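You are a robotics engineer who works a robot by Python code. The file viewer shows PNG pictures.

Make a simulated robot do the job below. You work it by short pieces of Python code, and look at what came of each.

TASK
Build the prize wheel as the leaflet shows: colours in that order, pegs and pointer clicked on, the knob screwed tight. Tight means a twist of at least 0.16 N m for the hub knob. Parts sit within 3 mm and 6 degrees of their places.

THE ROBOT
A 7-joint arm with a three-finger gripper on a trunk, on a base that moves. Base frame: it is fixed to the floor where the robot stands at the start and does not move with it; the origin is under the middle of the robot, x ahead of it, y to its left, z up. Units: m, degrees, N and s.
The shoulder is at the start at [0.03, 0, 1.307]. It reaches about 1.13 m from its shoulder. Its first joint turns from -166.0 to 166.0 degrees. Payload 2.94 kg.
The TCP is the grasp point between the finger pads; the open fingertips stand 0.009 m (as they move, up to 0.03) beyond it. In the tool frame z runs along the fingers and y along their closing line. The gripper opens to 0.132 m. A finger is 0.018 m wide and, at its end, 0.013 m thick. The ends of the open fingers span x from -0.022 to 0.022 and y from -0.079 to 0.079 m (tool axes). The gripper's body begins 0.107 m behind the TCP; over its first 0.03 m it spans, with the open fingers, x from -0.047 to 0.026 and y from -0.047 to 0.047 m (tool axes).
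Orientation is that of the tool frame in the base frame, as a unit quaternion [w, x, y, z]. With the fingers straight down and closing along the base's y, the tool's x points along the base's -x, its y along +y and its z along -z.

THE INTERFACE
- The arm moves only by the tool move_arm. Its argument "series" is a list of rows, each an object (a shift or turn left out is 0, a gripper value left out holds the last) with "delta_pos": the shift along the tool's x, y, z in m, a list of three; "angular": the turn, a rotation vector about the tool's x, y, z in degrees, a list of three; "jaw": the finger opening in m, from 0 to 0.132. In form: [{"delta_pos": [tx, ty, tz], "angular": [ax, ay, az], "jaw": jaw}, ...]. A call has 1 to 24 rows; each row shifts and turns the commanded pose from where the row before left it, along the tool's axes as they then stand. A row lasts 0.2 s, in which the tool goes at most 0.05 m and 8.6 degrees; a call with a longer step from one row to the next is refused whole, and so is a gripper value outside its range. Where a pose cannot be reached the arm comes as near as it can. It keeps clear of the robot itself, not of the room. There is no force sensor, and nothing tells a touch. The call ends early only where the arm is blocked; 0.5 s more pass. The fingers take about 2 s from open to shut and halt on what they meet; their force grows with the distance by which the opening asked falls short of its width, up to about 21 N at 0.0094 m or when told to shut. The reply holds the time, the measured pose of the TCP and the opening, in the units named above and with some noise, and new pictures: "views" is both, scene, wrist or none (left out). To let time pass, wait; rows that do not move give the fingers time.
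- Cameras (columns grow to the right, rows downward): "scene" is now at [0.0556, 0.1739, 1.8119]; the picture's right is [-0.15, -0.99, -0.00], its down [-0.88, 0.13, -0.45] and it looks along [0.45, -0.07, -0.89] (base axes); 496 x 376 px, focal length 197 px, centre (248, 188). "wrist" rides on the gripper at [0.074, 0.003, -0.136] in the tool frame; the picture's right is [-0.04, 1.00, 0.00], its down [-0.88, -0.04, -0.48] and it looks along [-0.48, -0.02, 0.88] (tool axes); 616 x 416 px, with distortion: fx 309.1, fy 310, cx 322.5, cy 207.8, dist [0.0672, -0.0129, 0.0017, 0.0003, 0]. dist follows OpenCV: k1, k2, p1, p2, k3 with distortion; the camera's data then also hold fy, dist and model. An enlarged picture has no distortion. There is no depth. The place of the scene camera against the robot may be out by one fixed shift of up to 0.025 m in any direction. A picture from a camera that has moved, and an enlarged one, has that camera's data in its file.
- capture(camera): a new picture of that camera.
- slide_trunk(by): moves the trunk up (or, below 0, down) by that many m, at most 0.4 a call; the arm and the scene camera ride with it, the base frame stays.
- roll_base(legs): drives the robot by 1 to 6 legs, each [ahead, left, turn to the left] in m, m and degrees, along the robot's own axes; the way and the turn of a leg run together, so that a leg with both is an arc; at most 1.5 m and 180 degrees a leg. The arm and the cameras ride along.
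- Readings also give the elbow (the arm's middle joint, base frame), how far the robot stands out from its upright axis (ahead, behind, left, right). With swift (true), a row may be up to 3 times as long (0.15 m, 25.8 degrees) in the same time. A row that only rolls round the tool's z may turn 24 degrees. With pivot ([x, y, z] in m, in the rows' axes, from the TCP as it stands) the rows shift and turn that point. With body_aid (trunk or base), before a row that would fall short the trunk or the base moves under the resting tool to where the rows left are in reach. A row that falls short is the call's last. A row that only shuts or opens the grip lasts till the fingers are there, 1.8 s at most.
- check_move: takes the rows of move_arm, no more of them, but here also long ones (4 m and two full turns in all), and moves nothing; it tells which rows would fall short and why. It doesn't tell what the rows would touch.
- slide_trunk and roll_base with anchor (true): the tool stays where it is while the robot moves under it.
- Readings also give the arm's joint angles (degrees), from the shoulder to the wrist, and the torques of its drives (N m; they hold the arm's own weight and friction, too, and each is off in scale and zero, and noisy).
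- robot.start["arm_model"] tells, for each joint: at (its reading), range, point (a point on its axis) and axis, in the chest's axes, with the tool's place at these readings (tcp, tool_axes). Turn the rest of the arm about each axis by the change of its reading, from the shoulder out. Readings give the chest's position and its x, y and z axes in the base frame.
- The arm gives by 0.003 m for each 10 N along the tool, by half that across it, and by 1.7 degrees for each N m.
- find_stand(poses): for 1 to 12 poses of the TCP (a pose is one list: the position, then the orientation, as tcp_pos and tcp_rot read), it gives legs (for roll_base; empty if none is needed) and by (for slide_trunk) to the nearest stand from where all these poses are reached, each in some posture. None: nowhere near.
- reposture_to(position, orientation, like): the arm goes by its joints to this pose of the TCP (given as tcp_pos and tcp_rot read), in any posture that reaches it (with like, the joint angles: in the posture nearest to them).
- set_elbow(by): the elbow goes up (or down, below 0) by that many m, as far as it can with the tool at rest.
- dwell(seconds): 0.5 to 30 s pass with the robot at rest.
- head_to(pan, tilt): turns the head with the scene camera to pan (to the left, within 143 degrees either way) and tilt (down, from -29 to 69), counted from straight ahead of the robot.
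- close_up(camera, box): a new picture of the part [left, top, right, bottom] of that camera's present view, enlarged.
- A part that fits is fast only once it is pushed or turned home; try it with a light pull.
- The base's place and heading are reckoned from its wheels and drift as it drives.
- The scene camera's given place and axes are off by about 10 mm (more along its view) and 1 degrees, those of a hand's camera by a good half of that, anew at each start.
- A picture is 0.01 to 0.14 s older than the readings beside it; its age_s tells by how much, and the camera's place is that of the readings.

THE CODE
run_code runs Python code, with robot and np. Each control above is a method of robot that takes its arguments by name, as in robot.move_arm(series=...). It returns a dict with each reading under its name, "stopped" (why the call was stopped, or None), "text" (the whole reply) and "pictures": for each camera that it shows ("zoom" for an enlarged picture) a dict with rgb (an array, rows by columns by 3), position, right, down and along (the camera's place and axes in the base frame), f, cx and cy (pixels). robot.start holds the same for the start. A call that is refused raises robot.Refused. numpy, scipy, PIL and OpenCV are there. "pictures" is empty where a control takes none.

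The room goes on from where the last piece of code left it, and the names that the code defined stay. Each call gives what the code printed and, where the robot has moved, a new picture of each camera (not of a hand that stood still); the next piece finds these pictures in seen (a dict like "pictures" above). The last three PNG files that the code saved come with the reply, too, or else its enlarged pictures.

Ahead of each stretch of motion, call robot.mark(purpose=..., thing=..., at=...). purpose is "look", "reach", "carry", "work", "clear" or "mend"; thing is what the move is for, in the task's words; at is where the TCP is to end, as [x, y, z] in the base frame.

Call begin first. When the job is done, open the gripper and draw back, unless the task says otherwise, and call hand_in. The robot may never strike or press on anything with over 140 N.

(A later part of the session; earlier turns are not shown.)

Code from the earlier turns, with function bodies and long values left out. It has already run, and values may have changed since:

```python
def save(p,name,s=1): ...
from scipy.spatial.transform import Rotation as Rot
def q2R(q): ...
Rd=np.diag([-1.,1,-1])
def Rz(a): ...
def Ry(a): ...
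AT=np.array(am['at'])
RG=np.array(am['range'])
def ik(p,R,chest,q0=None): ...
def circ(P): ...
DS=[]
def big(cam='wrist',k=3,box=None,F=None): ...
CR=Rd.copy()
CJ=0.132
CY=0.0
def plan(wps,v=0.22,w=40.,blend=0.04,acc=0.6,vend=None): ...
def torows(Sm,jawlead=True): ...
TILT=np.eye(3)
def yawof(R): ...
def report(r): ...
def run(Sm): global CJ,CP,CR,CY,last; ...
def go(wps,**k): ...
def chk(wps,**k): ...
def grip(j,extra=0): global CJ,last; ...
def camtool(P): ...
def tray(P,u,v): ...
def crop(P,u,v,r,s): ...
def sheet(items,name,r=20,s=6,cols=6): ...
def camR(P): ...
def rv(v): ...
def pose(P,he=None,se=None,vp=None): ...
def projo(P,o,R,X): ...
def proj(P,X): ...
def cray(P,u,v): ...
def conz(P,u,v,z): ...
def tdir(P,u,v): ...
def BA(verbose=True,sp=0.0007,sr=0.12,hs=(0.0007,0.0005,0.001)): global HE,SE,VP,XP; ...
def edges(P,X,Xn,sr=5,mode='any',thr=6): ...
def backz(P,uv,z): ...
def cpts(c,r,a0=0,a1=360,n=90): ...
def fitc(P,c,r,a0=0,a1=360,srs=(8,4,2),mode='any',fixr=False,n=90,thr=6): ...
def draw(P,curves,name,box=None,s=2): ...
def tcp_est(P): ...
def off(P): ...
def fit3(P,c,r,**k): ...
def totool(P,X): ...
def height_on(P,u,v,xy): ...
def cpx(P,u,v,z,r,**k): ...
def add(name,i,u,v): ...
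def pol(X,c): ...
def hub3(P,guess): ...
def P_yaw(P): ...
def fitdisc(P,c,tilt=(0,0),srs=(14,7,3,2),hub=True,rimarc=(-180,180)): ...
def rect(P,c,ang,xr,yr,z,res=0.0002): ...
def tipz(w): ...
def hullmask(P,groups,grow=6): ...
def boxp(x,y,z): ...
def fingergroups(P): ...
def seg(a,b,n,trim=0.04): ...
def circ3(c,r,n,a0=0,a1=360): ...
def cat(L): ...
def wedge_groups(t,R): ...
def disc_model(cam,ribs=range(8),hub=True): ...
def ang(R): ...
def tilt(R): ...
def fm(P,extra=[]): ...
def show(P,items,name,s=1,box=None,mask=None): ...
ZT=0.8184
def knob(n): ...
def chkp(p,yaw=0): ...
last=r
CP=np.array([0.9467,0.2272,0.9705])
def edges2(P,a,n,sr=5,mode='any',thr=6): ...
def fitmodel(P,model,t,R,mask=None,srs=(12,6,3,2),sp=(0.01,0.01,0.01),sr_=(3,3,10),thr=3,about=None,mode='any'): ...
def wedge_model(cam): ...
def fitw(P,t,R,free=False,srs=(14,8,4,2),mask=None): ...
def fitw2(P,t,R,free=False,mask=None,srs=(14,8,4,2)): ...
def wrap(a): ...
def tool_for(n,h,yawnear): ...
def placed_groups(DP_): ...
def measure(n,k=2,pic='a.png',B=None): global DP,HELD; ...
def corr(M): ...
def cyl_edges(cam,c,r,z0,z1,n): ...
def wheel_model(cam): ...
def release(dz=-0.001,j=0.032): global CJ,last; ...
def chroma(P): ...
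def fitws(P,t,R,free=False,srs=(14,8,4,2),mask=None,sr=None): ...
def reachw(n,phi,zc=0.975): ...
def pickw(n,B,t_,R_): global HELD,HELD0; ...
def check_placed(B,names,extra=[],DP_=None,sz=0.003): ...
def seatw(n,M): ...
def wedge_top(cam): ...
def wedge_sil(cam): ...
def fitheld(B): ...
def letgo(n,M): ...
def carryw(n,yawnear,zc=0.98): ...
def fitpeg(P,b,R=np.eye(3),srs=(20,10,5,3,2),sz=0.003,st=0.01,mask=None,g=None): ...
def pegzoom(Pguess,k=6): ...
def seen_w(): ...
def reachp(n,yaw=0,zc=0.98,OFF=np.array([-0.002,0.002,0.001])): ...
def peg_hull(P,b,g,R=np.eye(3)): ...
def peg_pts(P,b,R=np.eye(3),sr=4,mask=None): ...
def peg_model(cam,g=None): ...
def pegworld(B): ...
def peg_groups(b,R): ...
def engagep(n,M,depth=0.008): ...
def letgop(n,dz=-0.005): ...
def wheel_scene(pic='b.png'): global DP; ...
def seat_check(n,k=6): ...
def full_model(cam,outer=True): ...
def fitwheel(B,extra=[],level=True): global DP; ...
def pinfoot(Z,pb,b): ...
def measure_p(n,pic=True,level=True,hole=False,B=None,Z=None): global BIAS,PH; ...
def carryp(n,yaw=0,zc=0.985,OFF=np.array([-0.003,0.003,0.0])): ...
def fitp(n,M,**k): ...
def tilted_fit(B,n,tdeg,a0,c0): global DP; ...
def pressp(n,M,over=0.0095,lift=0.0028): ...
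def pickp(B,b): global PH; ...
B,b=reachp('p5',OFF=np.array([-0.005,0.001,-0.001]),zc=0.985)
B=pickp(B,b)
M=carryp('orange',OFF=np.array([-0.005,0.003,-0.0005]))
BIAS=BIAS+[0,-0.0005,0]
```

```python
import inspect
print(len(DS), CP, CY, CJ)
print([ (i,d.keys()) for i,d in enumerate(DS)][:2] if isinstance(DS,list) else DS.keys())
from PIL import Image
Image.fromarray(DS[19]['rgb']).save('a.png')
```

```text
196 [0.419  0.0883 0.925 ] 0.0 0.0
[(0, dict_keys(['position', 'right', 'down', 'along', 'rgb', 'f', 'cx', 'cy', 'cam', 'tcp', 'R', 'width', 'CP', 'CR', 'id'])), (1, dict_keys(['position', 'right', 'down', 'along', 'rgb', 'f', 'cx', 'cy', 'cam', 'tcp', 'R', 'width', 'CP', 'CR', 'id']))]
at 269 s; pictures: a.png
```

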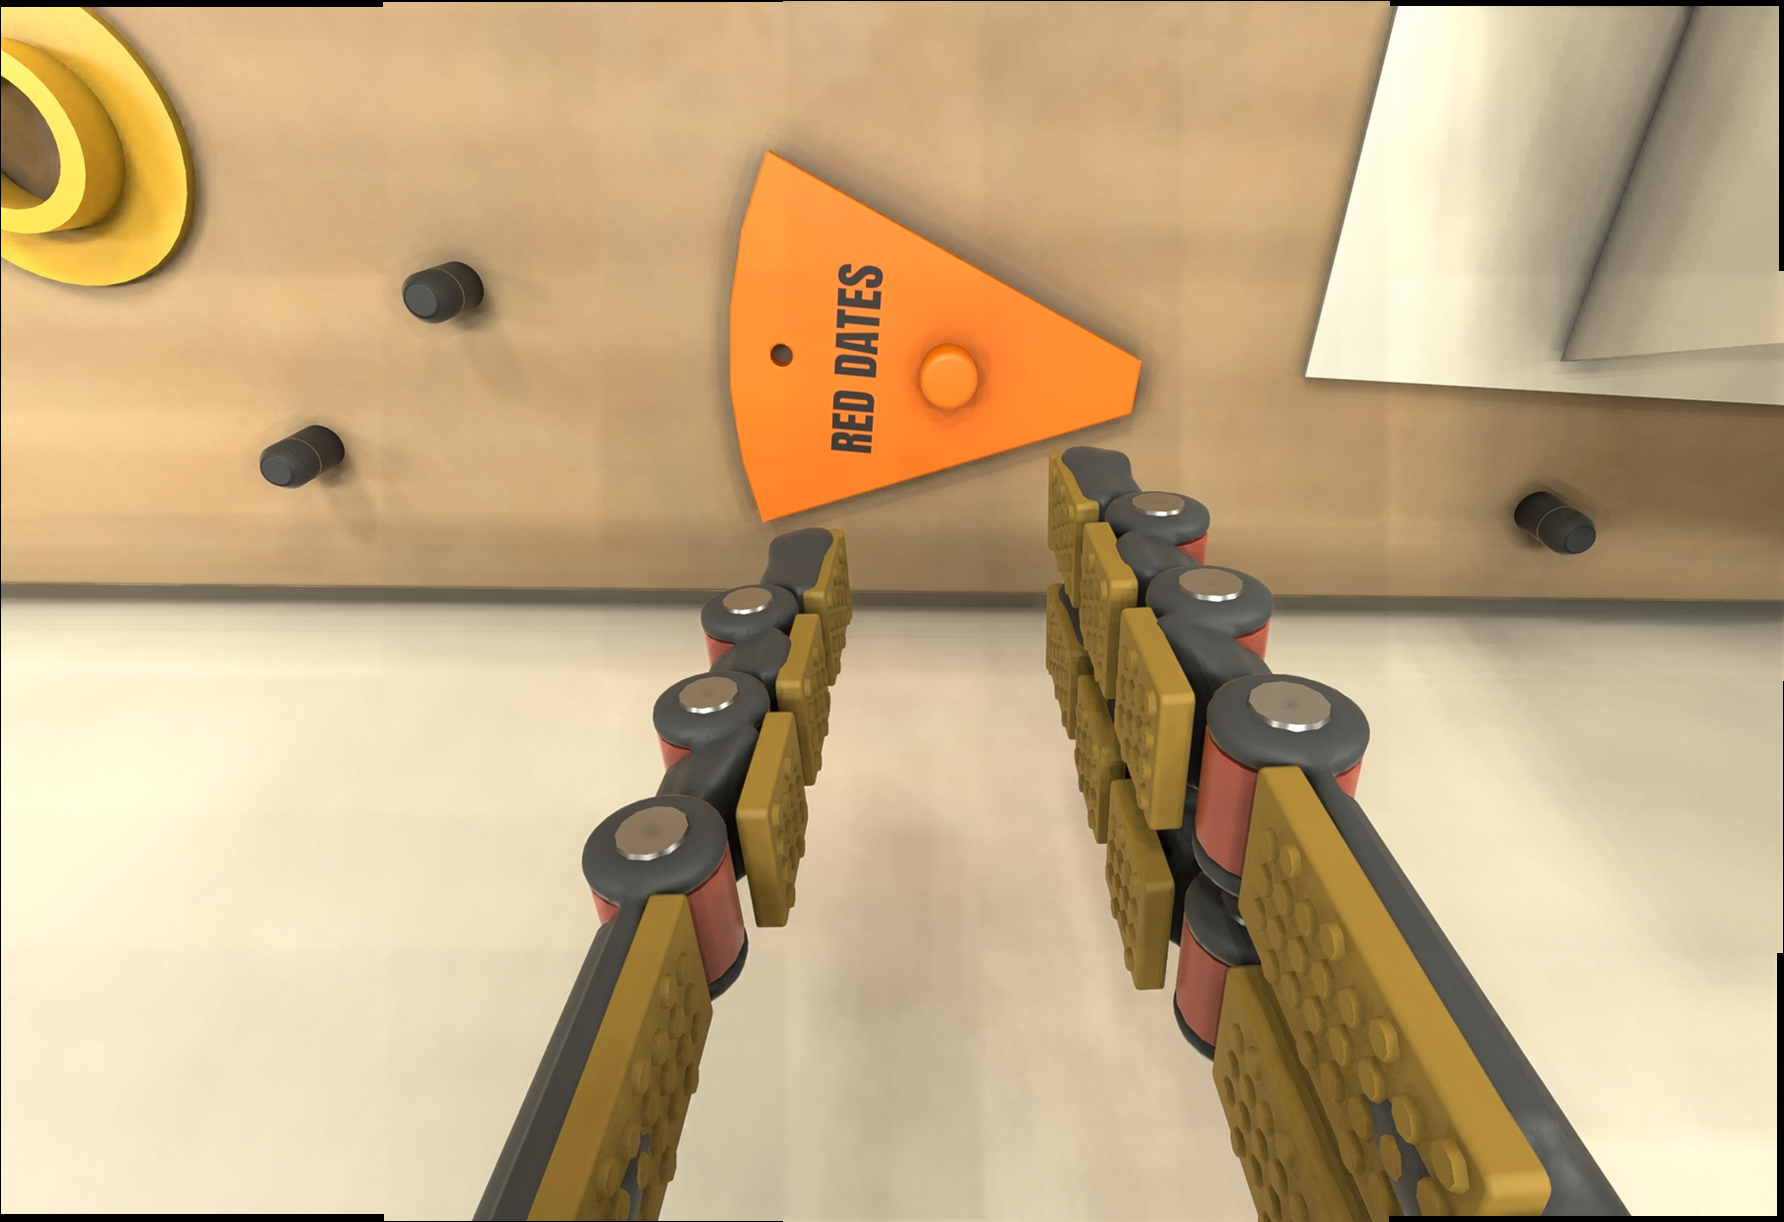

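```python
Image.fromarray(DS[1]['rgb']).save('a.png')
```

```text
at 269 s; pictures: a.png
```

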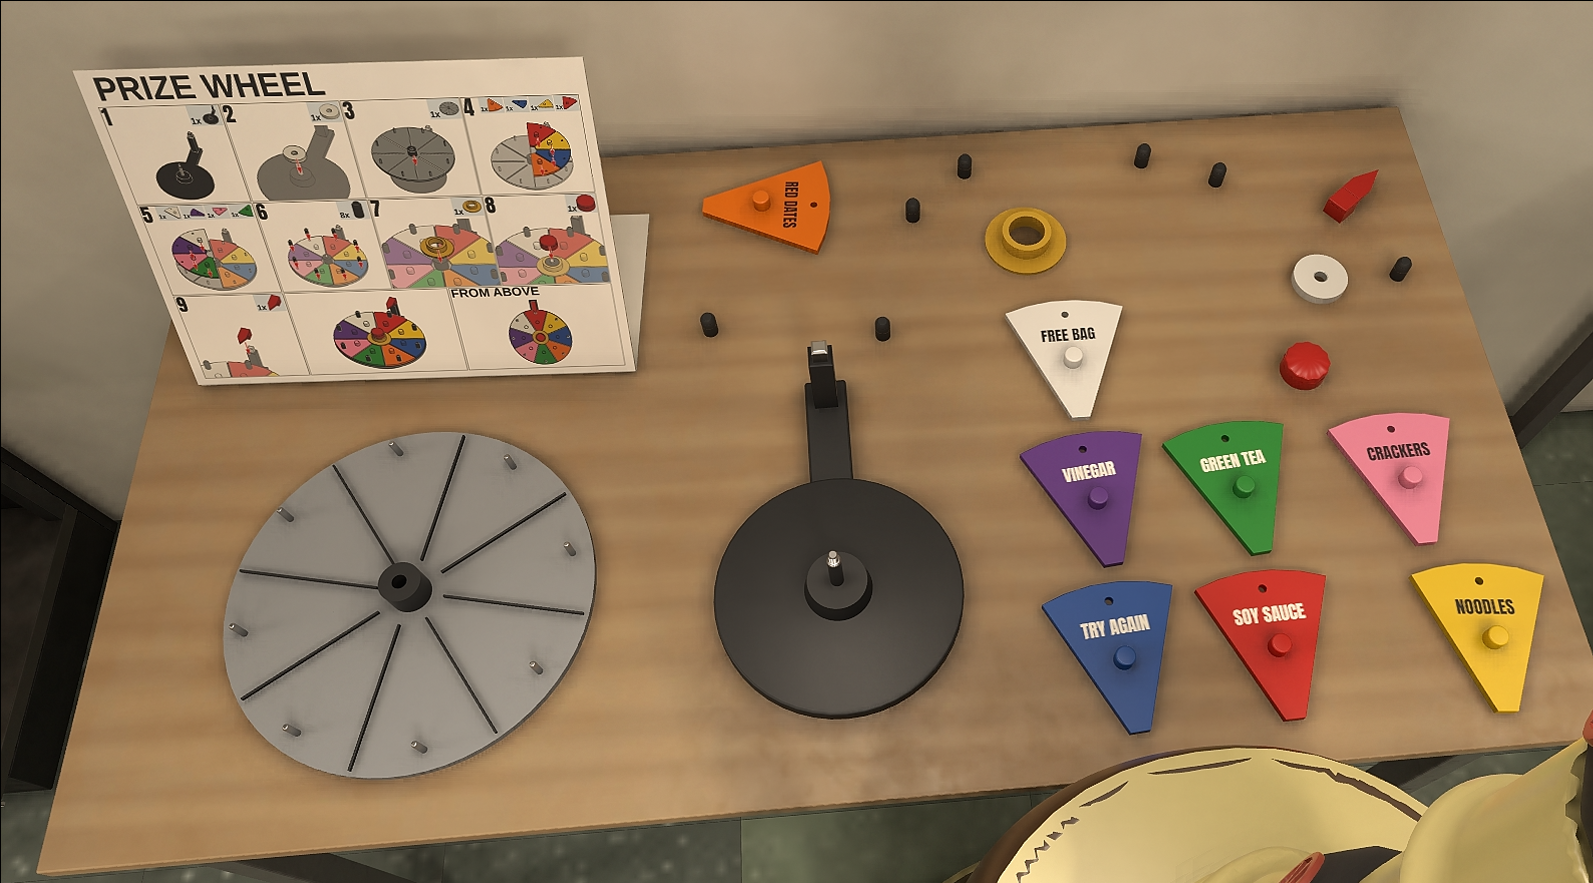

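```python
S=big('scene',3); save(S,'a.png')
```

```text
at 269 s; pictures: a.png
```

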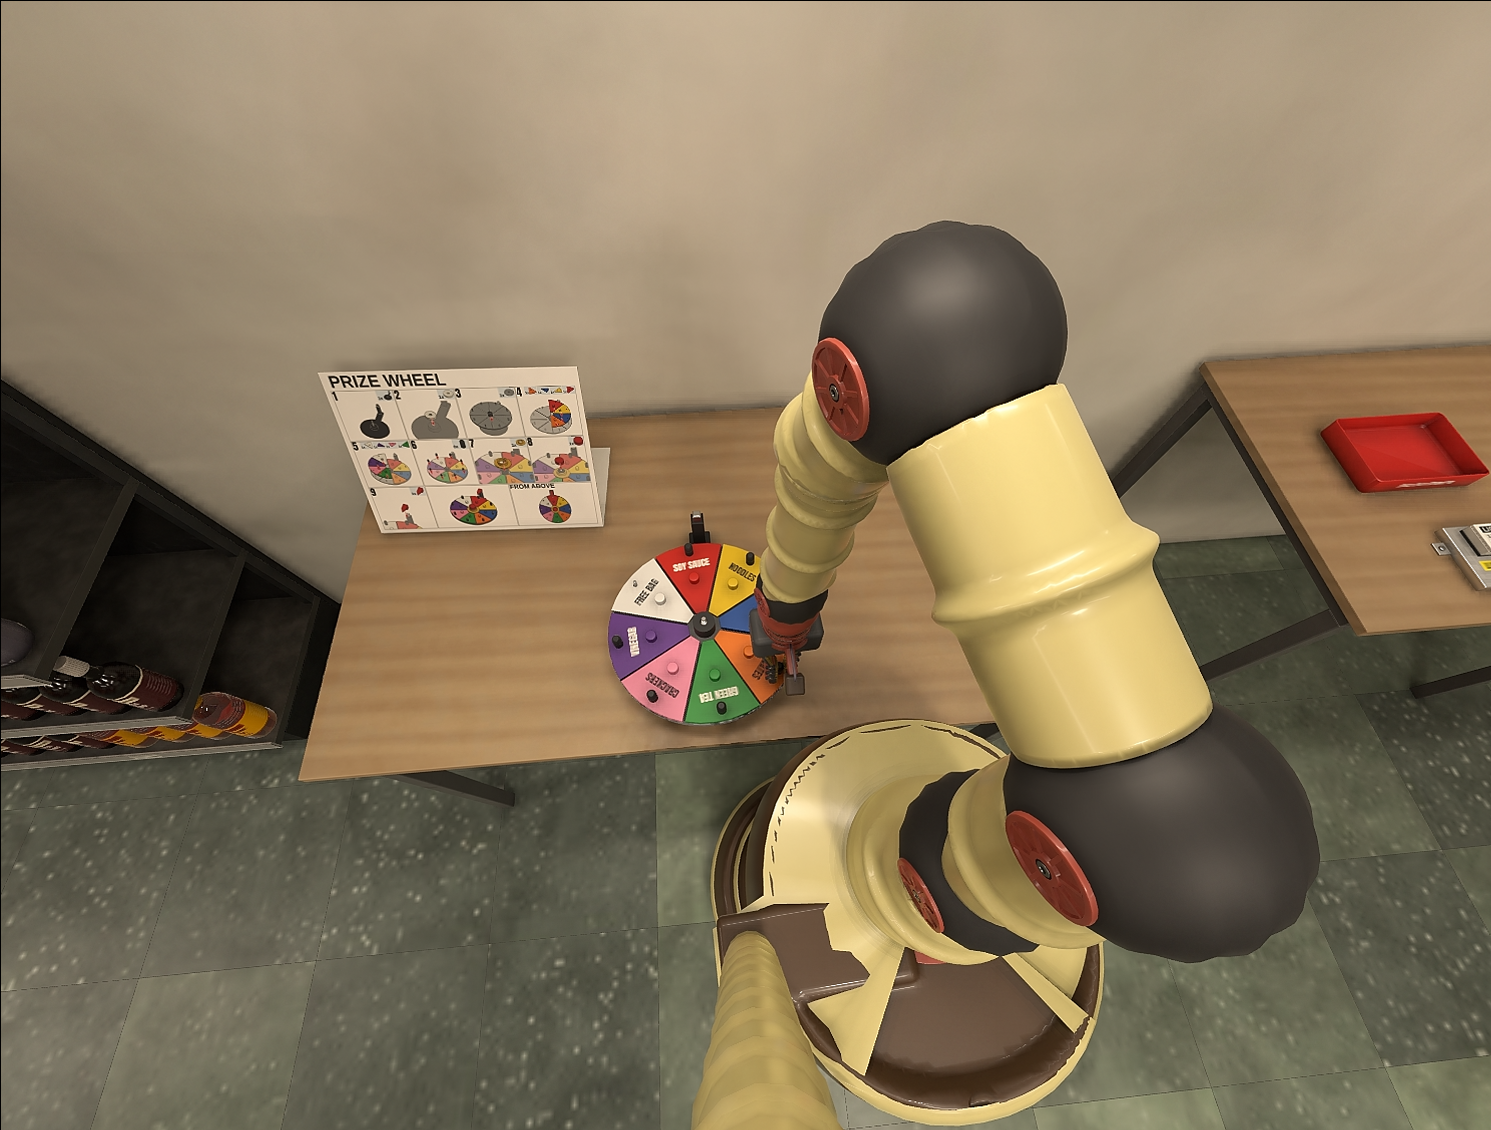

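```python
Z=big('scene',6,box=[225,180,307,243],F=197*12)
t=np.array(last['tcp_pos']);Rt=q2R(last['tcp_rot'])
def boxpts(lo,hi,n=12):
    P=[]
    for ax in range(3):
        o=[a for a in range(3) if a!=ax]
        for a in (lo[o[0]],hi[o[0]]):
            for b in (lo[o[1]],hi[o[1]]):
                Q=np.zeros((n,3));Q[:,ax]=np.linspace(lo[ax],hi[ax],n);Q[:,o[0]]=a;Q[:,o[1]]=b;P.append(Q)
    return np.vstack(P)
C=[boxpts([-.047,-.047,-.137],[.026,.047,-.107])@Rt.T+t, (np.array([[0.0758,-0.0011,-0.125],[0.074,0.003,-0.136]]))@Rt.T+t]
draw(Z,C,'b.png',[0,0,Z['rgb'].shape[1],Z['rgb'].shape[0]],1.5)
print(last['text'])
print(RG, AT)
```

```text
time: 269.3
tcp_pos: [0.4136, 0.0899, 0.9243]
tcp_rot: [-0.004, 0.0, 1.0, -0.003]
width: 0.0136
joint angles: [-17.3, 4.0, 53.2, 117.4, -1.3, 5.6, 18.6]
joint torques: [-2.07, -19.04, -18.64, -2.34, 0.38, -0.56, -0.26]
elbow: [0.3383, 0.0653, 1.5992]
joints allow a turn about the tool's z of: [310.0, -350.0]
trunk travel left (down, up): [-0.354, 0.186]
robot x, y, heading: [0.0899, 0.0009, 0.1]
stands out: [0.381, 0.277, 0.276, 0.27]
chest position: [0.0944, 0.0011, 1.2897]
chest axes: [[1.0, -0.0003, -0.0031], [0.0003, 1.0, -0.0015], [0.0031, 0.0015, 1.0]]
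head pan, tilt: [-8.5, 62.9]
[[-164.  164.]
 [ -84.  118.]
 [ -26.   95.]
 [   2.  147.]
 [-164.  164.]
 [-115.  115.]
 [-172.  172.]] [ 54.96  13.21  25.53 104.12   0.06  37.02 -55.  ]
at 269 s; pictures: b.png
```

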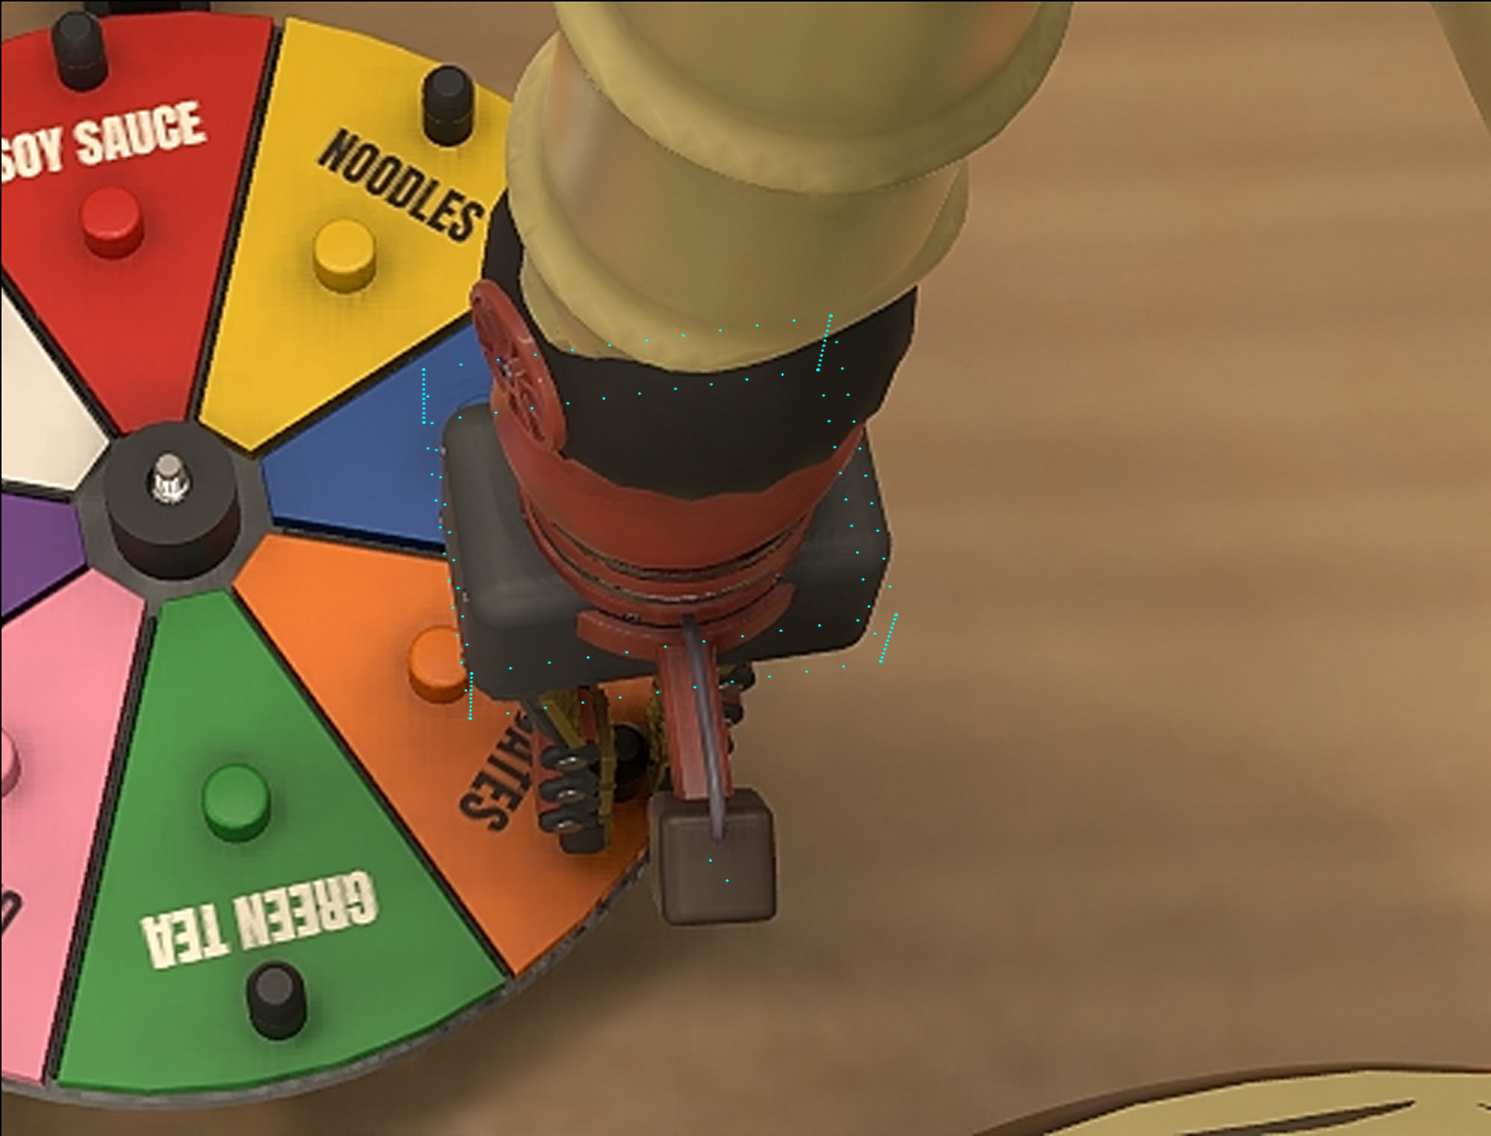

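```python
from scipy.spatial import cKDTree
def boxsurf(lo,hi,st=0.005):
    g=[np.linspace(lo[i],hi[i],max(2,int((hi[i]-lo[i])/st)+1)) for i in range(3)]
    G=np.stack(np.meshgrid(*g,indexing='ij'),-1).reshape(-1,3)
    return G[(np.isclose(G,lo)|np.isclose(G,hi)).any(1)]
def cylsurf(r,z0,z1): return np.array([[r*np.cos(a),r*np.sin(a),z] for a in np.linspace(0,2*np.pi,40) for z in np.arange(z0,z1,0.006)])
u_=np.random.default_rng(0).normal(size=(900,3));u_/=np.linalg.norm(u_,axis=1)[:,None]
HP=dict(fing=np.vstack([boxsurf([-.022,.01,0],[.022,.036,.03]),boxsurf([-.009,-.036,0],[.009,-.01,.03]),boxsurf([-.024,-.047,-.107],[.024,.047,0])]),
 palm=boxsurf([-.047,-.049,-.17],[.027,.049,-.107]),neck=np.vstack([cylsurf(0.04,-.24,-.17),u_*0.052+[0,0,-.268]]),
 cam=np.vstack([boxsurf([.06,-.016,-.168],[.1,.016,-.12]),boxsurf([.03,-.008,-.18],[.08,.008,-.15])]))
def quad(a,b,c,d,st=0.004):
    a,b,c,d=map(np.array,(a,b,c,d));n=int(np.linalg.norm(b-a)/st)+2;m=int(np.linalg.norm(d-a)/st)+2
    return np.array([(a+(b-a)*s)*(1-t)+(d+(c-d)*s)*t for s in np.linspace(0,1,n) for t in np.linspace(0,1,m)])
LEAF=np.vstack([quad((.7655,.372,ZT),(.8095,.79,ZT),(.96,.775,1.081),(.919,.356,1.077)),quad((.952,.435,ZT),(.98,.7,ZT),(.95,.7,1.08),(.927,.435,1.078)),quad((.7655,.372,ZT+.003),(.8095,.79,ZT+.003),(.9975,.77,ZT+.003),(.9535,.35,ZT+.003))])
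KD=cKDTree(LEAF)
def Rtool(yaw,th): # fingers point along heading yaw, th from vertical, camera below (th>0) 
    return Rz(yaw)@Ry(-th)@Rd
def clear(p,R):
    o={}
    for k,P in HP.items():
        X=P@R.T+p;o[k]=(int(1000*KD.query(X)[0].min()),int(1000*((1.0262+0.0579*X[:,1]-X[:,0])*0.998).min()),int(1000*(X[:,2].min()-ZT)))
    return o
P8=np.array([1.0061,0.4415,ZT]);CH=np.array(last['chest_position']) if 'chest_position' in last else np.array([0.0944,0.0011,1.2897])
def g8(hd,th,up=False,s0=-0.0075,cl=0.002):
    R=Rtool(hd,th) if not up else Rtool(hd-180,-th)
    s=Rz(hd)@[1,0,0];T=P8-s0*s+[0,0,cl+0.022*np.sin(np.radians(th))]
    return T-R[:,2]*0.03,R
print(Rtool(55,45)[:,2],last.keys())
for up in (False,True):
  for th in (35,40,45,50):
    for hd in (50,56,62,68):
        p,R=g8(hd,th,up);w=p-R[:,2]*0.268
        print(up,th,hd,'reach %.3f'%np.linalg.norm(w-CH-[.03,0,0]),clear(p,R))
Image.new('RGB',(8,8)).save('a.png')
```

```text
[ 0.4056  0.5792 -0.7071] dict_keys(['stopped', 'text', 'time', 'tcp_pos', 'tcp_rot', 'width', 'joint angles', 'joint torques', 'elbow', "joints allow a turn about the tool's z of", 'trunk travel left (down, up)', 'robot x, y, heading', 'stands out', 'chest position', 'chest axes', 'head pan, tilt', 'pictures'])
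False 35 50 reach 0.865 {'fing': (0, 1, 2), 'palm': (0, 25, 111), 'neck': (0, 73, 158), 'cam': (43, 109, 80)}
False 35 56 reach 0.873 {'fing': (1, 0, 2), 'palm': (4, 20, 111), 'neck': (0, 63, 158), 'cam': (56, 96, 80)}
False 35 62 reach 0.884 {'fing': (1, -1, 2), 'palm': (8, 14, 111), 'neck': (7, 52, 158), 'cam': (68, 84, 80)}
False 35 68 reach 0.895 {'fing': (3, -2, 2), 'palm': (12, 9, 111), 'neck': (19, 41, 158), 'cam': (81, 71, 80)}
False 40 50 reach 0.851 {'fing': (0, 3, 1), 'palm': (1, 32, 103), 'neck': (0, 82, 146), 'cam': (48, 113, 66)}
False 40 56 reach 0.861 {'fing': (0, 1, 1), 'palm': (4, 26, 103), 'neck': (11, 70, 146), 'cam': (62, 100, 66)}
False 40 62 reach 0.872 {'fing': (0, 0, 1), 'palm': (10, 19, 103), 'neck': (24, 58, 146), 'cam': (76, 87, 66)}
False 40 68 reach 0.886 {'fing': (3, -1, 1), 'palm': (17, 13, 103), 'neck': (36, 46, 146), 'cam': (86, 73, 66)}
False 45 50 reach 0.839 {'fing': (0, 5, 2), 'palm': (7, 39, 95), 'neck': (7, 91, 133), 'cam': (54, 116, 52)}
False 45 56 reach 0.850 {'fing': (0, 3, 2), 'palm': (13, 32, 95), 'neck': (21, 78, 133), 'cam': (67, 103, 52)}
False 45 62 reach 0.863 {'fing': (1, 1, 2), 'palm': (20, 24, 95), 'neck': (35, 64, 133), 'cam': (74, 89, 52)}
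False 45 68 reach 0.878 {'fing': (3, 0, 2), 'palm': (27, 17, 95), 'neck': (49, 50, 133), 'cam': (79, 75, 52)}
False 50 50 reach 0.830 {'fing': (0, 7, 2), 'palm': (15, 46, 86), 'neck': (16, 98, 119), 'cam': (51, 119, 38)}
False 50 56 reach 0.842 {'fing': (1, 5, 2), 'palm': (21, 37, 86), 'neck': (30, 84, 119), 'cam': (59, 106, 38)}
False 50 62 reach 0.857 {'fing': (1, 2, 2), 'palm': (29, 29, 86), 'neck': (45, 69, 119), 'cam': (67, 91, 38)}
False 50 68 reach 0.873 {'fing': (2, 1, 2), 'palm': (37, 20, 86), 'neck': (59, 54, 119), 'cam': (72, 77, 38)}
True 35 50 reach 0.865 {'fing': (0, 1, 2), 'palm': (1, 35, 99), 'neck': (0, 73, 158), 'cam': (36, 30, 171)}
True 35 56 reach 0.873 {'fing': (1, 0, 2), 'palm': (6, 28, 99), 'neck': (1, 63, 158), 'cam': (40, 30, 171)}
True 35 62 reach 0.884 {'fing': (1, -1, 2), 'palm': (13, 21, 99), 'neck': (8, 52, 158), 'cam': (44, 29, 171)}
True 35 68 reach 0.895 {'fing': (3, -2, 2), 'palm': (20, 14, 99), 'neck': (19, 41, 158), 'cam': (47, 29, 171)}
True 40 50 reach 0.851 {'fing': (0, 2, 1), 'palm': (11, 42, 90), 'neck': (1, 82, 146), 'cam': (34, 40, 169)}
True 40 56 reach 0.861 {'fing': (0, 1, 1), 'palm': (17, 33, 90), 'neck': (11, 70, 146), 'cam': (38, 38, 169)}
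True 40 62 reach 0.872 {'fing': (0, 0, 1), 'palm': (23, 26, 90), 'neck': (24, 58, 146), 'cam': (43, 36, 169)}
True 40 68 reach 0.886 {'fing': (3, -1, 1), 'palm': (30, 18, 90), 'neck': (36, 46, 146), 'cam': (47, 34, 169)}
True 45 50 reach 0.839 {'fing': (0, 2, 2), 'palm': (18, 48, 81), 'neck': (7, 91, 133), 'cam': (33, 49, 166)}
True 45 56 reach 0.850 {'fing': (0, 2, 2), 'palm': (24, 39, 81), 'neck': (21, 78, 133), 'cam': (39, 46, 166)}
True 45 62 reach 0.863 {'fing': (1, 1, 2), 'palm': (32, 30, 81), 'neck': (35, 64, 133), 'cam': (43, 42, 166)}
True 45 68 reach 0.878 {'fing': (3, 0, 2), 'palm': (40, 21, 81), 'neck': (49, 50, 133), 'cam': (48, 39, 166)}
True 50 50 reach 0.830 {'fing': (0, 3, 2), 'palm': (16, 54, 70), 'neck': (15, 98, 119), 'cam': (34, 58, 157)}
True 50 56 reach 0.842 {'fing': (1, 3, 2), 'palm': (24, 44, 70), 'neck': (31, 84, 119), 'cam': (40, 53, 157)}
True 50 62 reach 0.857 {'fing': (1, 2, 2), 'palm': (33, 34, 70), 'neck': (45, 69, 119), 'cam': (45, 49, 157)}
True 50 68 reach 0.873 {'fing': (2, 1, 2), 'palm': (45, 24, 70), 'neck': (59, 54, 119), 'cam': (49, 44, 157)}
at 269 s; pictures: a.png
```

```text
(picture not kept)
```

```python
from scipy.spatial.transform import Slerp
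def plan6(wps,v=0.22,w=40.,blend=0.04,acc=0.6,vend=None,start=None):
    p0,R0,j0=start if start is not None else (CP,CR,CJ)
    Ps=[np.array(p0)];Rs=[R0];Js=[j0]
    for p,R,j in wps: Ps.append(np.array(p,float));Rs.append(Rs[-1] if R is None else R);Js.append(Js[-1] if j is None else j)
    P=[np.r_[p,i,j] for i,(p,j) in enumerate(zip(Ps,Js))];sl=Slerp(np.arange(len(P)),Rot.from_matrix(np.array(Rs)))
    D=[P[0]]
    for i in range(1,len(P)):
        if i<len(P)-1:
            a,b,c=P[i-1],P[i],P[i+1];l1=np.linalg.norm((b-a)[:3]);l2=np.linalg.norm((c-b)[:3]);bl=min(blend,0.5*l1,0.5*l2)
            s=b+(a-b)*bl/max(l1,1e-9);e=b+(c-b)*bl/max(l2,1e-9);st=D[-1]
            D+=[st+(s-st)*t for t in np.linspace(0,1,120)[1:]];D+=[(1-t)**2*s+2*t*(1-t)*b+t*t*e for t in np.linspace(0,1,60)[1:]]
        else: st=D[-1];D+=[st+(P[i]-st)*t for t in np.linspace(0,1,120)[1:]]
    D=np.array(D);D[:,3]=D[:,3].clip(0,len(P)-1);Q=sl(D[:,3]);da=np.degrees((Q[:-1].inv()*Q[1:]).magnitude())
    ds=np.maximum(np.maximum(np.linalg.norm(np.diff(D[:,:3],axis=0),axis=1),da*v/w),1e-9);S=np.r_[0,np.cumsum(ds)];L=S[-1];Sm=(S[1:]+S[:-1])/2
    vv=np.minimum(v,np.minimum(np.sqrt(2*acc*Sm),np.sqrt(2*(acc if vend is None else vend)*(L-Sm))))
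    Tt=np.r_[0,np.cumsum(ds/np.maximum(vv,1e-4))];n=max(1,int(np.ceil(Tt[-1]/0.2)));ts=np.linspace(0,Tt[-1],n+1)[1:]
    E=np.array([np.interp(ts,Tt,D[:,k]) for k in range(5)]).T
    return [(e[:3],sl(min(e[3],len(P)-1)).as_matrix(),e[4]) for e in E]
def rows6(Sm,p=None,R=None):
    p=CP.copy() if p is None else p;R=CR.copy() if R is None else R;rows=[]
    for pn,Rn,j in Sm:
        rows.append({'delta_pos':(R.T@(pn-p)).tolist(),'angular':Rot.from_matrix(R.T@Rn).as_rotvec(degrees=True).tolist(),'jaw':float(np.clip(j,0,0.132))});p,R=pn.copy(),Rn
    return rows
def setstate(p,R,j):
    global CP,CR,CY,CJ,TILT
    CP,CR,CJ=np.array(p),R,float(j);CY=float(np.degrees(np.arctan2(-R[0,1],R[1,1])));TILT=Rz(CY).T@R@Rd.T
def run6(Sm):
    global last
    for i in range(0,len(Sm),24):
        part=Sm[i:i+24];r=robot.move_arm(series=rows6(part));last=r;setstate(*part[-1]);report(r)
        if r['stopped']: print(r['text']);raise RuntimeError('stopped')
    return r
def go6(wps,**k):
    Sm=plan6(wps,**k)
    if len(Sm)>24: print('rows',len(Sm))
    return run6(Sm)
def chk6(Sm):
    idx=np.unique(np.linspace(0,len(Sm)-1,min(24,len(Sm))).round().astype(int));print(len(Sm),robot.check_move(series=rows6([Sm[i] for i in idx]))['text'])
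def ikpath(Sm,q=None,step=2):
    q=np.array(last['joint angles']) if q is None else q;ch=np.array(last['chest position'])
    for i,(p,R,j) in enumerate(Sm):
        q,e=ik(p,R,ch,q)
        if i%step==0 or i==len(Sm)-1: print(i,p.round(3),q.round(0),round(e,2))
    return q
HD,TH=58,45
for up in (True,False):
    pg,Rg=g8(HD,TH,up);s=Rz(HD)@[1,0,0];s2=Rz(72)@[1,0,0]
    W=[(np.r_[CP[:2],0.99],None,0.032),(pg-0.17*s2+[0,0,0.09],Rg,0.032),(pg-0.05*Rg[:,2],Rg,0.030),(pg,Rg,0.028)]
    Sm=plan6(W,w=42);print(up,pg);chk6(Sm);ikpath(Sm,step=3)
Image.new('RGB',(8,8)).save('a.png')
```

```text
True [0.9988 0.4299 0.8572]
24 every row is in reach
0 [0.419 0.088 0.937] [-16.   3.  52. 118.   1.   7.  15.] 0.0
3 [0.467 0.105 0.986] [-13.   1.  48. 114.  15.  20.   9.] 0.0
6 [0.568 0.139 0.978] [-8. 12. 45. 98. 32. 30. 12.] 0.0
9 [0.669 0.174 0.97 ] [-6. 24. 41. 85. 45. 37. 23.] 0.0
12 [0.77  0.208 0.962] [-5. 36. 36. 73. 57. 40. 38.] 0.0
15 [0.87  0.242 0.953] [-6. 47. 31. 62. 67. 38. 55.] 0.0
18 [0.95  0.289 0.938] [-10.  59.  24.  52.  73.  34.  72.] 0.0
21 [0.982 0.401 0.888] [-17.  79.  10.  38.  63.  31.  90.] 0.0
23 [0.999 0.43  0.857] [-19.  95.  -1.  26.  53.  34. 103.] 0.0
False [0.9988 0.4299 0.8572]
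21 every row is in reach
0 [0.419 0.088 0.937] [-16.   3.  52. 118.   1.   7.  15.] 0.0
3 [0.486 0.111 0.985] [-15.  -1.  50. 114.   9.  12.  -1.] 0.0
6 [0.606 0.152 0.975] [-13.  -2.  65.  90.  30.  14. -35.] 0.0
9 [0.725 0.193 0.965] [-11.   5.  77.  61.  46.  21. -63.] 0.0
12 [0.845 0.234 0.955] [ -9.  24.  74.  35.  56.  30. -82.] 0.0
15 [0.95  0.289 0.938] [-10.  51.  56.  17.  59.  38. -91.] 0.0
18 [0.982 0.401 0.888] [-17.  75.  33.  12.  53.  36. -78.] 0.0
20 [0.999 0.43  0.857] [-19.  93.  11.  11.  48.  37. -71.] 0.0
at 269 s; pictures: scene, wrist, a.png
```

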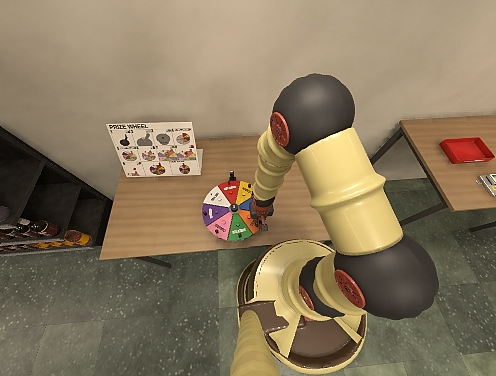

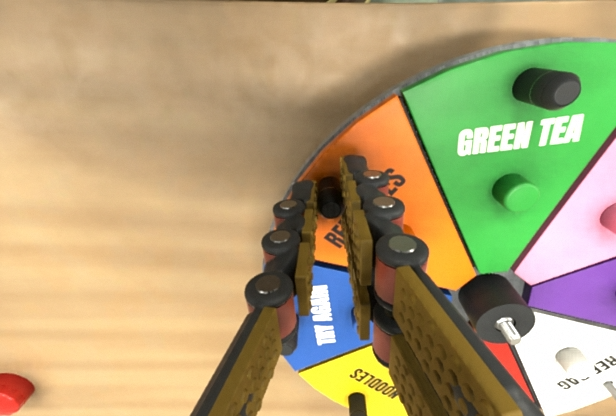

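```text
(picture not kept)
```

```python
MAST=boxsurf([0.685,0.175,ZT],[0.716,0.205,0.9243])
WH=np.array([[0.5063+r*np.cos(a),0.1995+r*np.sin(a),0.911] for r in np.arange(0,0.165,0.008) for a in np.linspace(0,2*np.pi,100)]+[[0.5063,0.1995,0.917]])
KD2=cKDTree(np.vstack([MAST,WH]))
HP['fing']=np.vstack([boxsurf([-.022,.014,0.008],[.022,.029,.03]),boxsurf([-.009,-.029,0.008],[.009,-.014,.03]),boxsurf([-.024,.014,-.04],[.024,.041,0.008]),boxsurf([-.011,-.041,-.04],[.011,-.014,0.008]),boxsurf([-.024,-.047,-.107],[.024,.047,-.04])])
def pathclear(Sm,step=1):
    for i,(p,R,j) in enumerate(Sm):
        if i%step and i<len(Sm)-1: continue
        c=clear(p,R);X=np.vstack(list(HP.values()))@R.T+p
        print(i,p.round(3),'leaf',[v[0] for v in c.values()],'wall',min(v[1] for v in c.values()),'table',min(v[2] for v in c.values()),'wheel',int(1000*KD2.query(X)[0].min()))
pg,Rg=g8(HD,TH,True)
sl=Slerp([0,1],Rot.from_matrix([CR,Rg]))
ph1=pg-0.09*Rg[:,2]+[0.006,-0.004,-0.005]
W=[(np.r_[CP[:2],0.992],None,0.032),(np.array([0.76,0.17,0.995]),sl(0.62).as_matrix(),0.032),(pg-0.17*Rg[:,2]+[0.008,-0.03,-0.01],Rg,0.032),(ph1,Rg,0.032)]
Sm=plan6(W,w=42,blend=0.05,vend=0.35);pathclear(Sm);chk6(Sm)
pathclear(plan6([(pg,Rg,0.028)],start=Sm[-1],v=0.08))
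Image.new('RGB',(8,8)).save('a.png')
```

```text
0 [0.419 0.088 0.937] leaf [417, 439, 491, 535] wall 559 table 89 wheel 2
1 [0.421 0.089 0.972] leaf [426, 452, 503, 548] wall 557 table 123 wheel 31
2 [0.441 0.094 0.991] leaf [415, 442, 494, 538] wall 533 table 141 wheel 49
3 [0.471 0.101 0.992] leaf [389, 417, 471, 512] wall 497 table 141 wheel 49
4 [0.506 0.109 0.993] leaf [360, 391, 444, 480] wall 457 table 140 wheel 48
5 [0.542 0.118 0.993] leaf [332, 367, 419, 446] wall 416 table 139 wheel 47
6 [0.577 0.126 0.993] leaf [305, 346, 396, 413] wall 378 table 138 wheel 46
7 [0.612 0.135 0.994] leaf [279, 329, 374, 381] wall 342 table 138 wheel 46
8 [0.648 0.143 0.994] leaf [252, 310, 354, 350] wall 309 table 138 wheel 45
9 [0.683 0.152 0.994] leaf [223, 287, 336, 320] wall 278 table 138 wheel 43
10 [0.719 0.16  0.995] leaf [196, 265, 319, 290] wall 249 table 139 wheel 38
11 [0.749 0.17  0.994] leaf [172, 248, 305, 260] wall 227 table 139 wheel 35
12 [0.785 0.188 0.991] leaf [144, 224, 281, 223] wall 200 table 137 wheel 55
13 [0.816 0.209 0.986] leaf [118, 200, 255, 187] wall 176 table 133 wheel 75
14 [0.847 0.231 0.982] leaf [98, 180, 229, 154] wall 149 table 128 wheel 102
15 [0.879 0.253 0.977] leaf [77, 158, 203, 126] wall 117 table 123 wheel 122
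16 [0.909 0.274 0.972] leaf [61, 127, 175, 100] wall 86 table 117 wheel 137
17 [0.93  0.292 0.966] leaf [52, 98, 152, 80] wall 66 table 110 wheel 144
18 [0.952 0.323 0.95 ] leaf [36, 59, 113, 47] wall 46 table 94 wheel 157
19 [0.963 0.35  0.931] leaf [28, 31, 83, 24] wall 36 table 76 wheel 160
20 [0.969 0.366 0.92 ] leaf [23, 20, 65, 21] wall 31 table 64 wheel 164
21 [0.971 0.372 0.916] leaf [22, 18, 58, 19] wall 29 table 60 wheel 166
22 every row is in reach
0 [0.975 0.38  0.908] leaf [22, 17, 50, 18] wall 26 table 52 wheel 168
1 [0.98  0.39  0.897] leaf [14, 16, 40, 17] wall 21 table 42 wheel 173
2 [0.985 0.401 0.886] leaf [10, 14, 32, 23] wall 17 table 31 wheel 177
3 [0.99  0.411 0.876] leaf [7, 13, 29, 31] wall 13 table 20 wheel 176
4 [0.995 0.422 0.865] leaf [4, 20, 27, 40] wall 8 table 9 wheel 176
5 [0.999 0.43  0.857] leaf [2, 27, 26, 40] wall 5 table 2 wheel 177
at 269 s; pictures: scene, wrist, a.png
```

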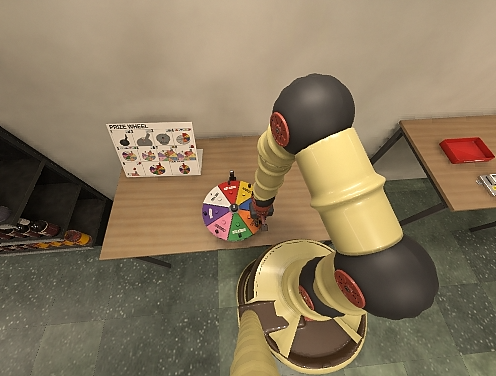

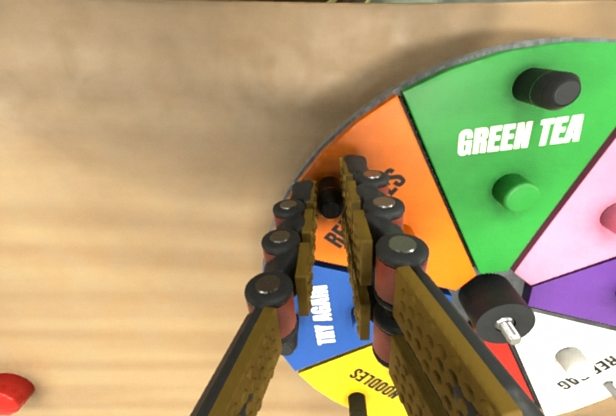

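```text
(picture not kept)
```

```python
e_=np.array([0.1047,0.9945,0]);f0=conz(DS[19],1563,360,ZT+0.002);o,d=cray(DS[19],1695,5);f1=o+d*((f0-o)@e_)/(d@e_);print(f0,f1,(f1-f0)/(f1-f0)[2])
print('wall foot',conz(DS[19],1500,594,ZT),conz(DS[19],1500,600,ZT),conz(DS[19],1500,606,ZT), 'plate',conz(DS[19],1307,376,ZT+.002),conz(DS[19],1770,404,ZT+.002))
draw(DS[19],[np.array([[1.0262+0.0579*y,y,ZT] for y in np.linspace(0.2,0.55,30)]),np.array([[1.0061,0.4415,ZT]])],'a.png',[1200,250,1780,700],2)
```

```text
[0.952  0.4346 0.8204] [0.8539 0.4449 0.8193] [87.0101 -9.1603  1.    ]
wall foot [1.0401 0.4365 0.8184] [1.0426 0.4371 0.8184] [1.0453 0.4377 0.8184] plate [0.9533 0.3509 0.8204] [0.9703 0.5086 0.8204]
at 269 s; pictures: a.png
```

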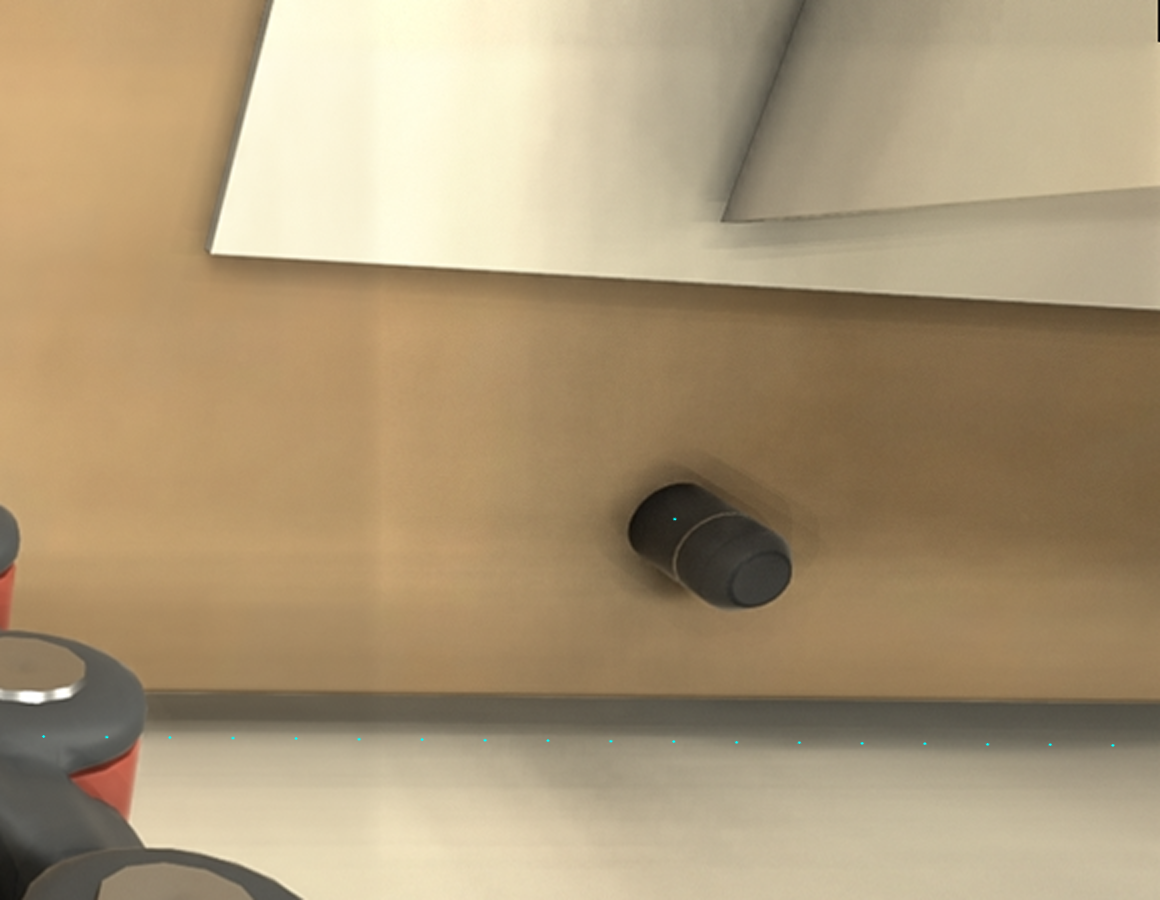

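```python
o,d=cray(DS[19],1775,344);f2=o+d*((f0-o)@e_)/(d@e_);print(f2,(f2-f0)/(f2-f0)[2])
gt=f0+(f2-f0)/(f2-f0)[2]*0.23
LEAF=np.vstack([quad((.7655,.372,ZT),(.8095,.79,ZT),(.96,.775,1.081),(.919,.356,1.077)),quad(f0,(0.774,0.453,ZT),(0.91,0.439,1.05),gt),quad((.7655,.372,ZT+.003),(.8095,.79,ZT+.003),(.9975,.77,ZT+.003),(.9535,.35,ZT+.003))]);KD=cKDTree(LEAF)
HP['fing']=np.vstack([boxsurf([-.022,.012,0.016],[.022,.025,.03]),boxsurf([-.009,-.025,0.016],[.009,-.012,.03]),boxsurf([-.024,.012,-.04],[.024,.036,0.016]),boxsurf([-.011,-.036,-.04],[.011,-.012,0.016]),boxsurf([-.024,0,-.107],[.024,.045,-.04]),boxsurf([-.011,-.045,-.107],[.011,0,-.04])])
HD,TH=59,45
pg,Rg=g8(HD,TH,True);s=Rz(HD)@[1,0,0]
sl=Slerp([0,1],Rot.from_matrix([CR,Rg]))
ph1=pg+[-0.021,-0.085,0.03];ph2=pg-0.032*s+[0,0,0.012]
W=[(np.r_[CP[:2],0.992],None,0.032),(np.array([0.74,0.14,0.995]),sl(0.65).as_matrix(),0.032),(pg+[-0.04,-0.19,0.06],Rg,0.028),(ph1,Rg,0.026)]
Sm=plan6(W,w=42,blend=0.05,vend=0.35);pathclear(Sm[10:]);chk6(Sm)
S2=plan6([(ph2,Rg,0.024),(pg,Rg,0.024)],start=Sm[-1],v=0.08);pathclear(S2);chk6(Sm+S2)
Image.new('RGB',(8,8)).save('a.png')
```

```text
[0.9307 0.4368 0.8943] [-0.2876  0.0303  1.    ]
0 [0.685 0.131 0.994] leaf [239, 305, 359, 331] wall 279 table 140 wheel 50
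1 [0.716 0.137 0.994] leaf [219, 291, 347, 304] wall 256 table 139 wheel 47
2 [0.746 0.145 0.99 ] leaf [197, 276, 333, 276] wall 233 table 136 wheel 40
3 [0.784 0.16  0.979] leaf [172, 253, 307, 240] wall 204 table 126 wheel 49
4 [0.821 0.177 0.966] leaf [152, 233, 282, 205] wall 174 table 112 wheel 74
5 [0.857 0.193 0.953] leaf [140, 217, 257, 176] wall 140 table 99 wheel 99
6 [0.894 0.21  0.94 ] leaf [127, 189, 233, 152] wall 102 table 85 wheel 121
7 [0.929 0.227 0.928] leaf [123, 160, 209, 129] wall 66 table 72 wheel 130
8 [0.953 0.25  0.916] leaf [101, 133, 182, 110] wall 42 table 61 wheel 139
9 [0.968 0.287 0.904] leaf [66, 98, 144, 80] wall 30 table 48 wheel 146
10 [0.973 0.318 0.895] leaf [46, 71, 113, 59] wall 26 table 39 wheel 147
11 [0.977 0.338 0.889] leaf [41, 58, 94, 48] wall 23 table 34 wheel 151
12 [0.978 0.345 0.887] leaf [39, 54, 87, 44] wall 22 table 32 wheel 153
23 every row is in reach
0 [0.979 0.355 0.884] leaf [36, 48, 78, 39] wall 22 table 28 wheel 155
1 [0.98  0.369 0.88 ] leaf [31, 40, 65, 31] wall 22 table 24 wheel 159
2 [0.981 0.383 0.875] leaf [27, 31, 52, 27] wall 22 table 20 wheel 165
3 [0.983 0.397 0.871] leaf [19, 24, 41, 29] wall 21 table 15 wheel 167
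4 [0.987 0.41  0.866] leaf [14, 18, 34, 35] wall 17 table 10 wheel 169
5 [0.994 0.422 0.861] leaf [16, 23, 30, 42] wall 11 table 5 wheel 174
6 [0.999 0.43  0.857] leaf [14, 28, 28, 47] wall 6 table 2 wheel 178
30 every row is in reach
at 269 s; pictures: scene, wrist, a.png
```

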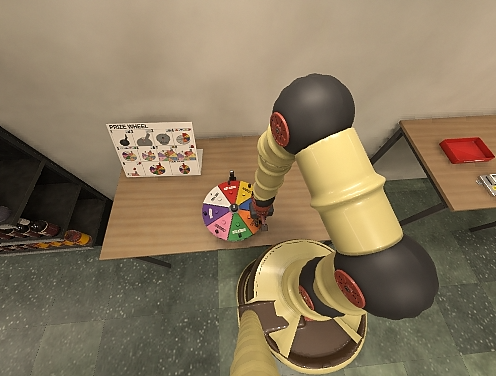

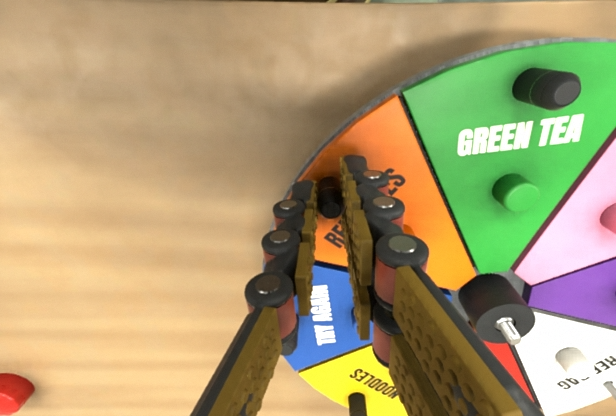

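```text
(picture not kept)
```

```python
letgop('orange',-0.0022)
robot.mark(purpose='reach',thing='last peg, behind the leaflet',at=pg.tolist())
W=[(np.r_[CP[:2],0.995],None,0.032),(np.array([0.74,0.14,0.995]),sl(0.65).as_matrix(),0.032),(pg+[-0.04,-0.19,0.06],Rg,0.028),(ph1,Rg,0.026)]
go6(W,w=42,blend=0.045,vend=0.3)
print(last['text'])
B=big(k=3);S=big('scene',6,box=[170,100,290,190])
draw(B,[np.array([[1.0262+0.0579*y,y,ZT] for y in np.linspace(0.3,0.6,30)]),cpts(P8,0.0074,n=24),np.array([f0,f2,[.9533,.3509,.8204]])],'a.png',[0,0,B['rgb'].shape[1],B['rgb'].shape[0]],0.8)
save(S,'b.png',1.3)
```

```text
t 270.8 stop None tcp [0.4157, 0.0907, 0.9219] err mm [-3.3  2.4 -0.9] rot err [ 0.23  0.23 -0.11] w 0.0315 q [-16.8, 4.1, 53.6, 117.1, 3.2, 5.4, 13.6] tau [-2.22, -17.14, -16.46, -0.62, 0.21, -0.03, -0.22] chest z 1.2897
t 277.6 stop None tcp [0.9762, 0.3463, 0.8838] err mm [-1.8  1.6 -3.4] rot err [-0.03  0.21 -0.36] w 0.0259 q [-13.7, 71.7, 16.4, 43.9, 69.5, 32.3, 78.7] tau [-1.92, -42.2, -27.29, -9.66, 1.02, 0.39, -0.22] chest z 1.29
time: 277.6
tcp_pos: [0.9762, 0.3463, 0.8838]
tcp_rot: [-0.188, 0.806, 0.452, 0.332]
width: 0.0259
joint angles: [-13.7, 71.7, 16.4, 43.9, 69.5, 32.3, 78.7]
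joint torques: [-1.92, -42.2, -27.29, -9.66, 1.02, 0.39, -0.22]
elbow: [0.5455, 0.1029, 1.3294]
joints allow a turn about the tool's z of: [90.0, -270.0]
trunk travel left (down, up): [-0.354, 0.186]
robot x, y, heading: [0.0899, 0.0009, 0.1]
stands out: [0.927, 0.277, 0.383, 0.27]
chest position: [0.0995, 0.0029, 1.29]
chest axes: [[1.0, -0.0003, -0.0072], [0.0003, 1.0, -0.0028], [0.0072, 0.0028, 1.0]]
head pan, tilt: [-8.5, 62.9]
at 278 s; pictures: scene, wrist, a.png, b.png
```

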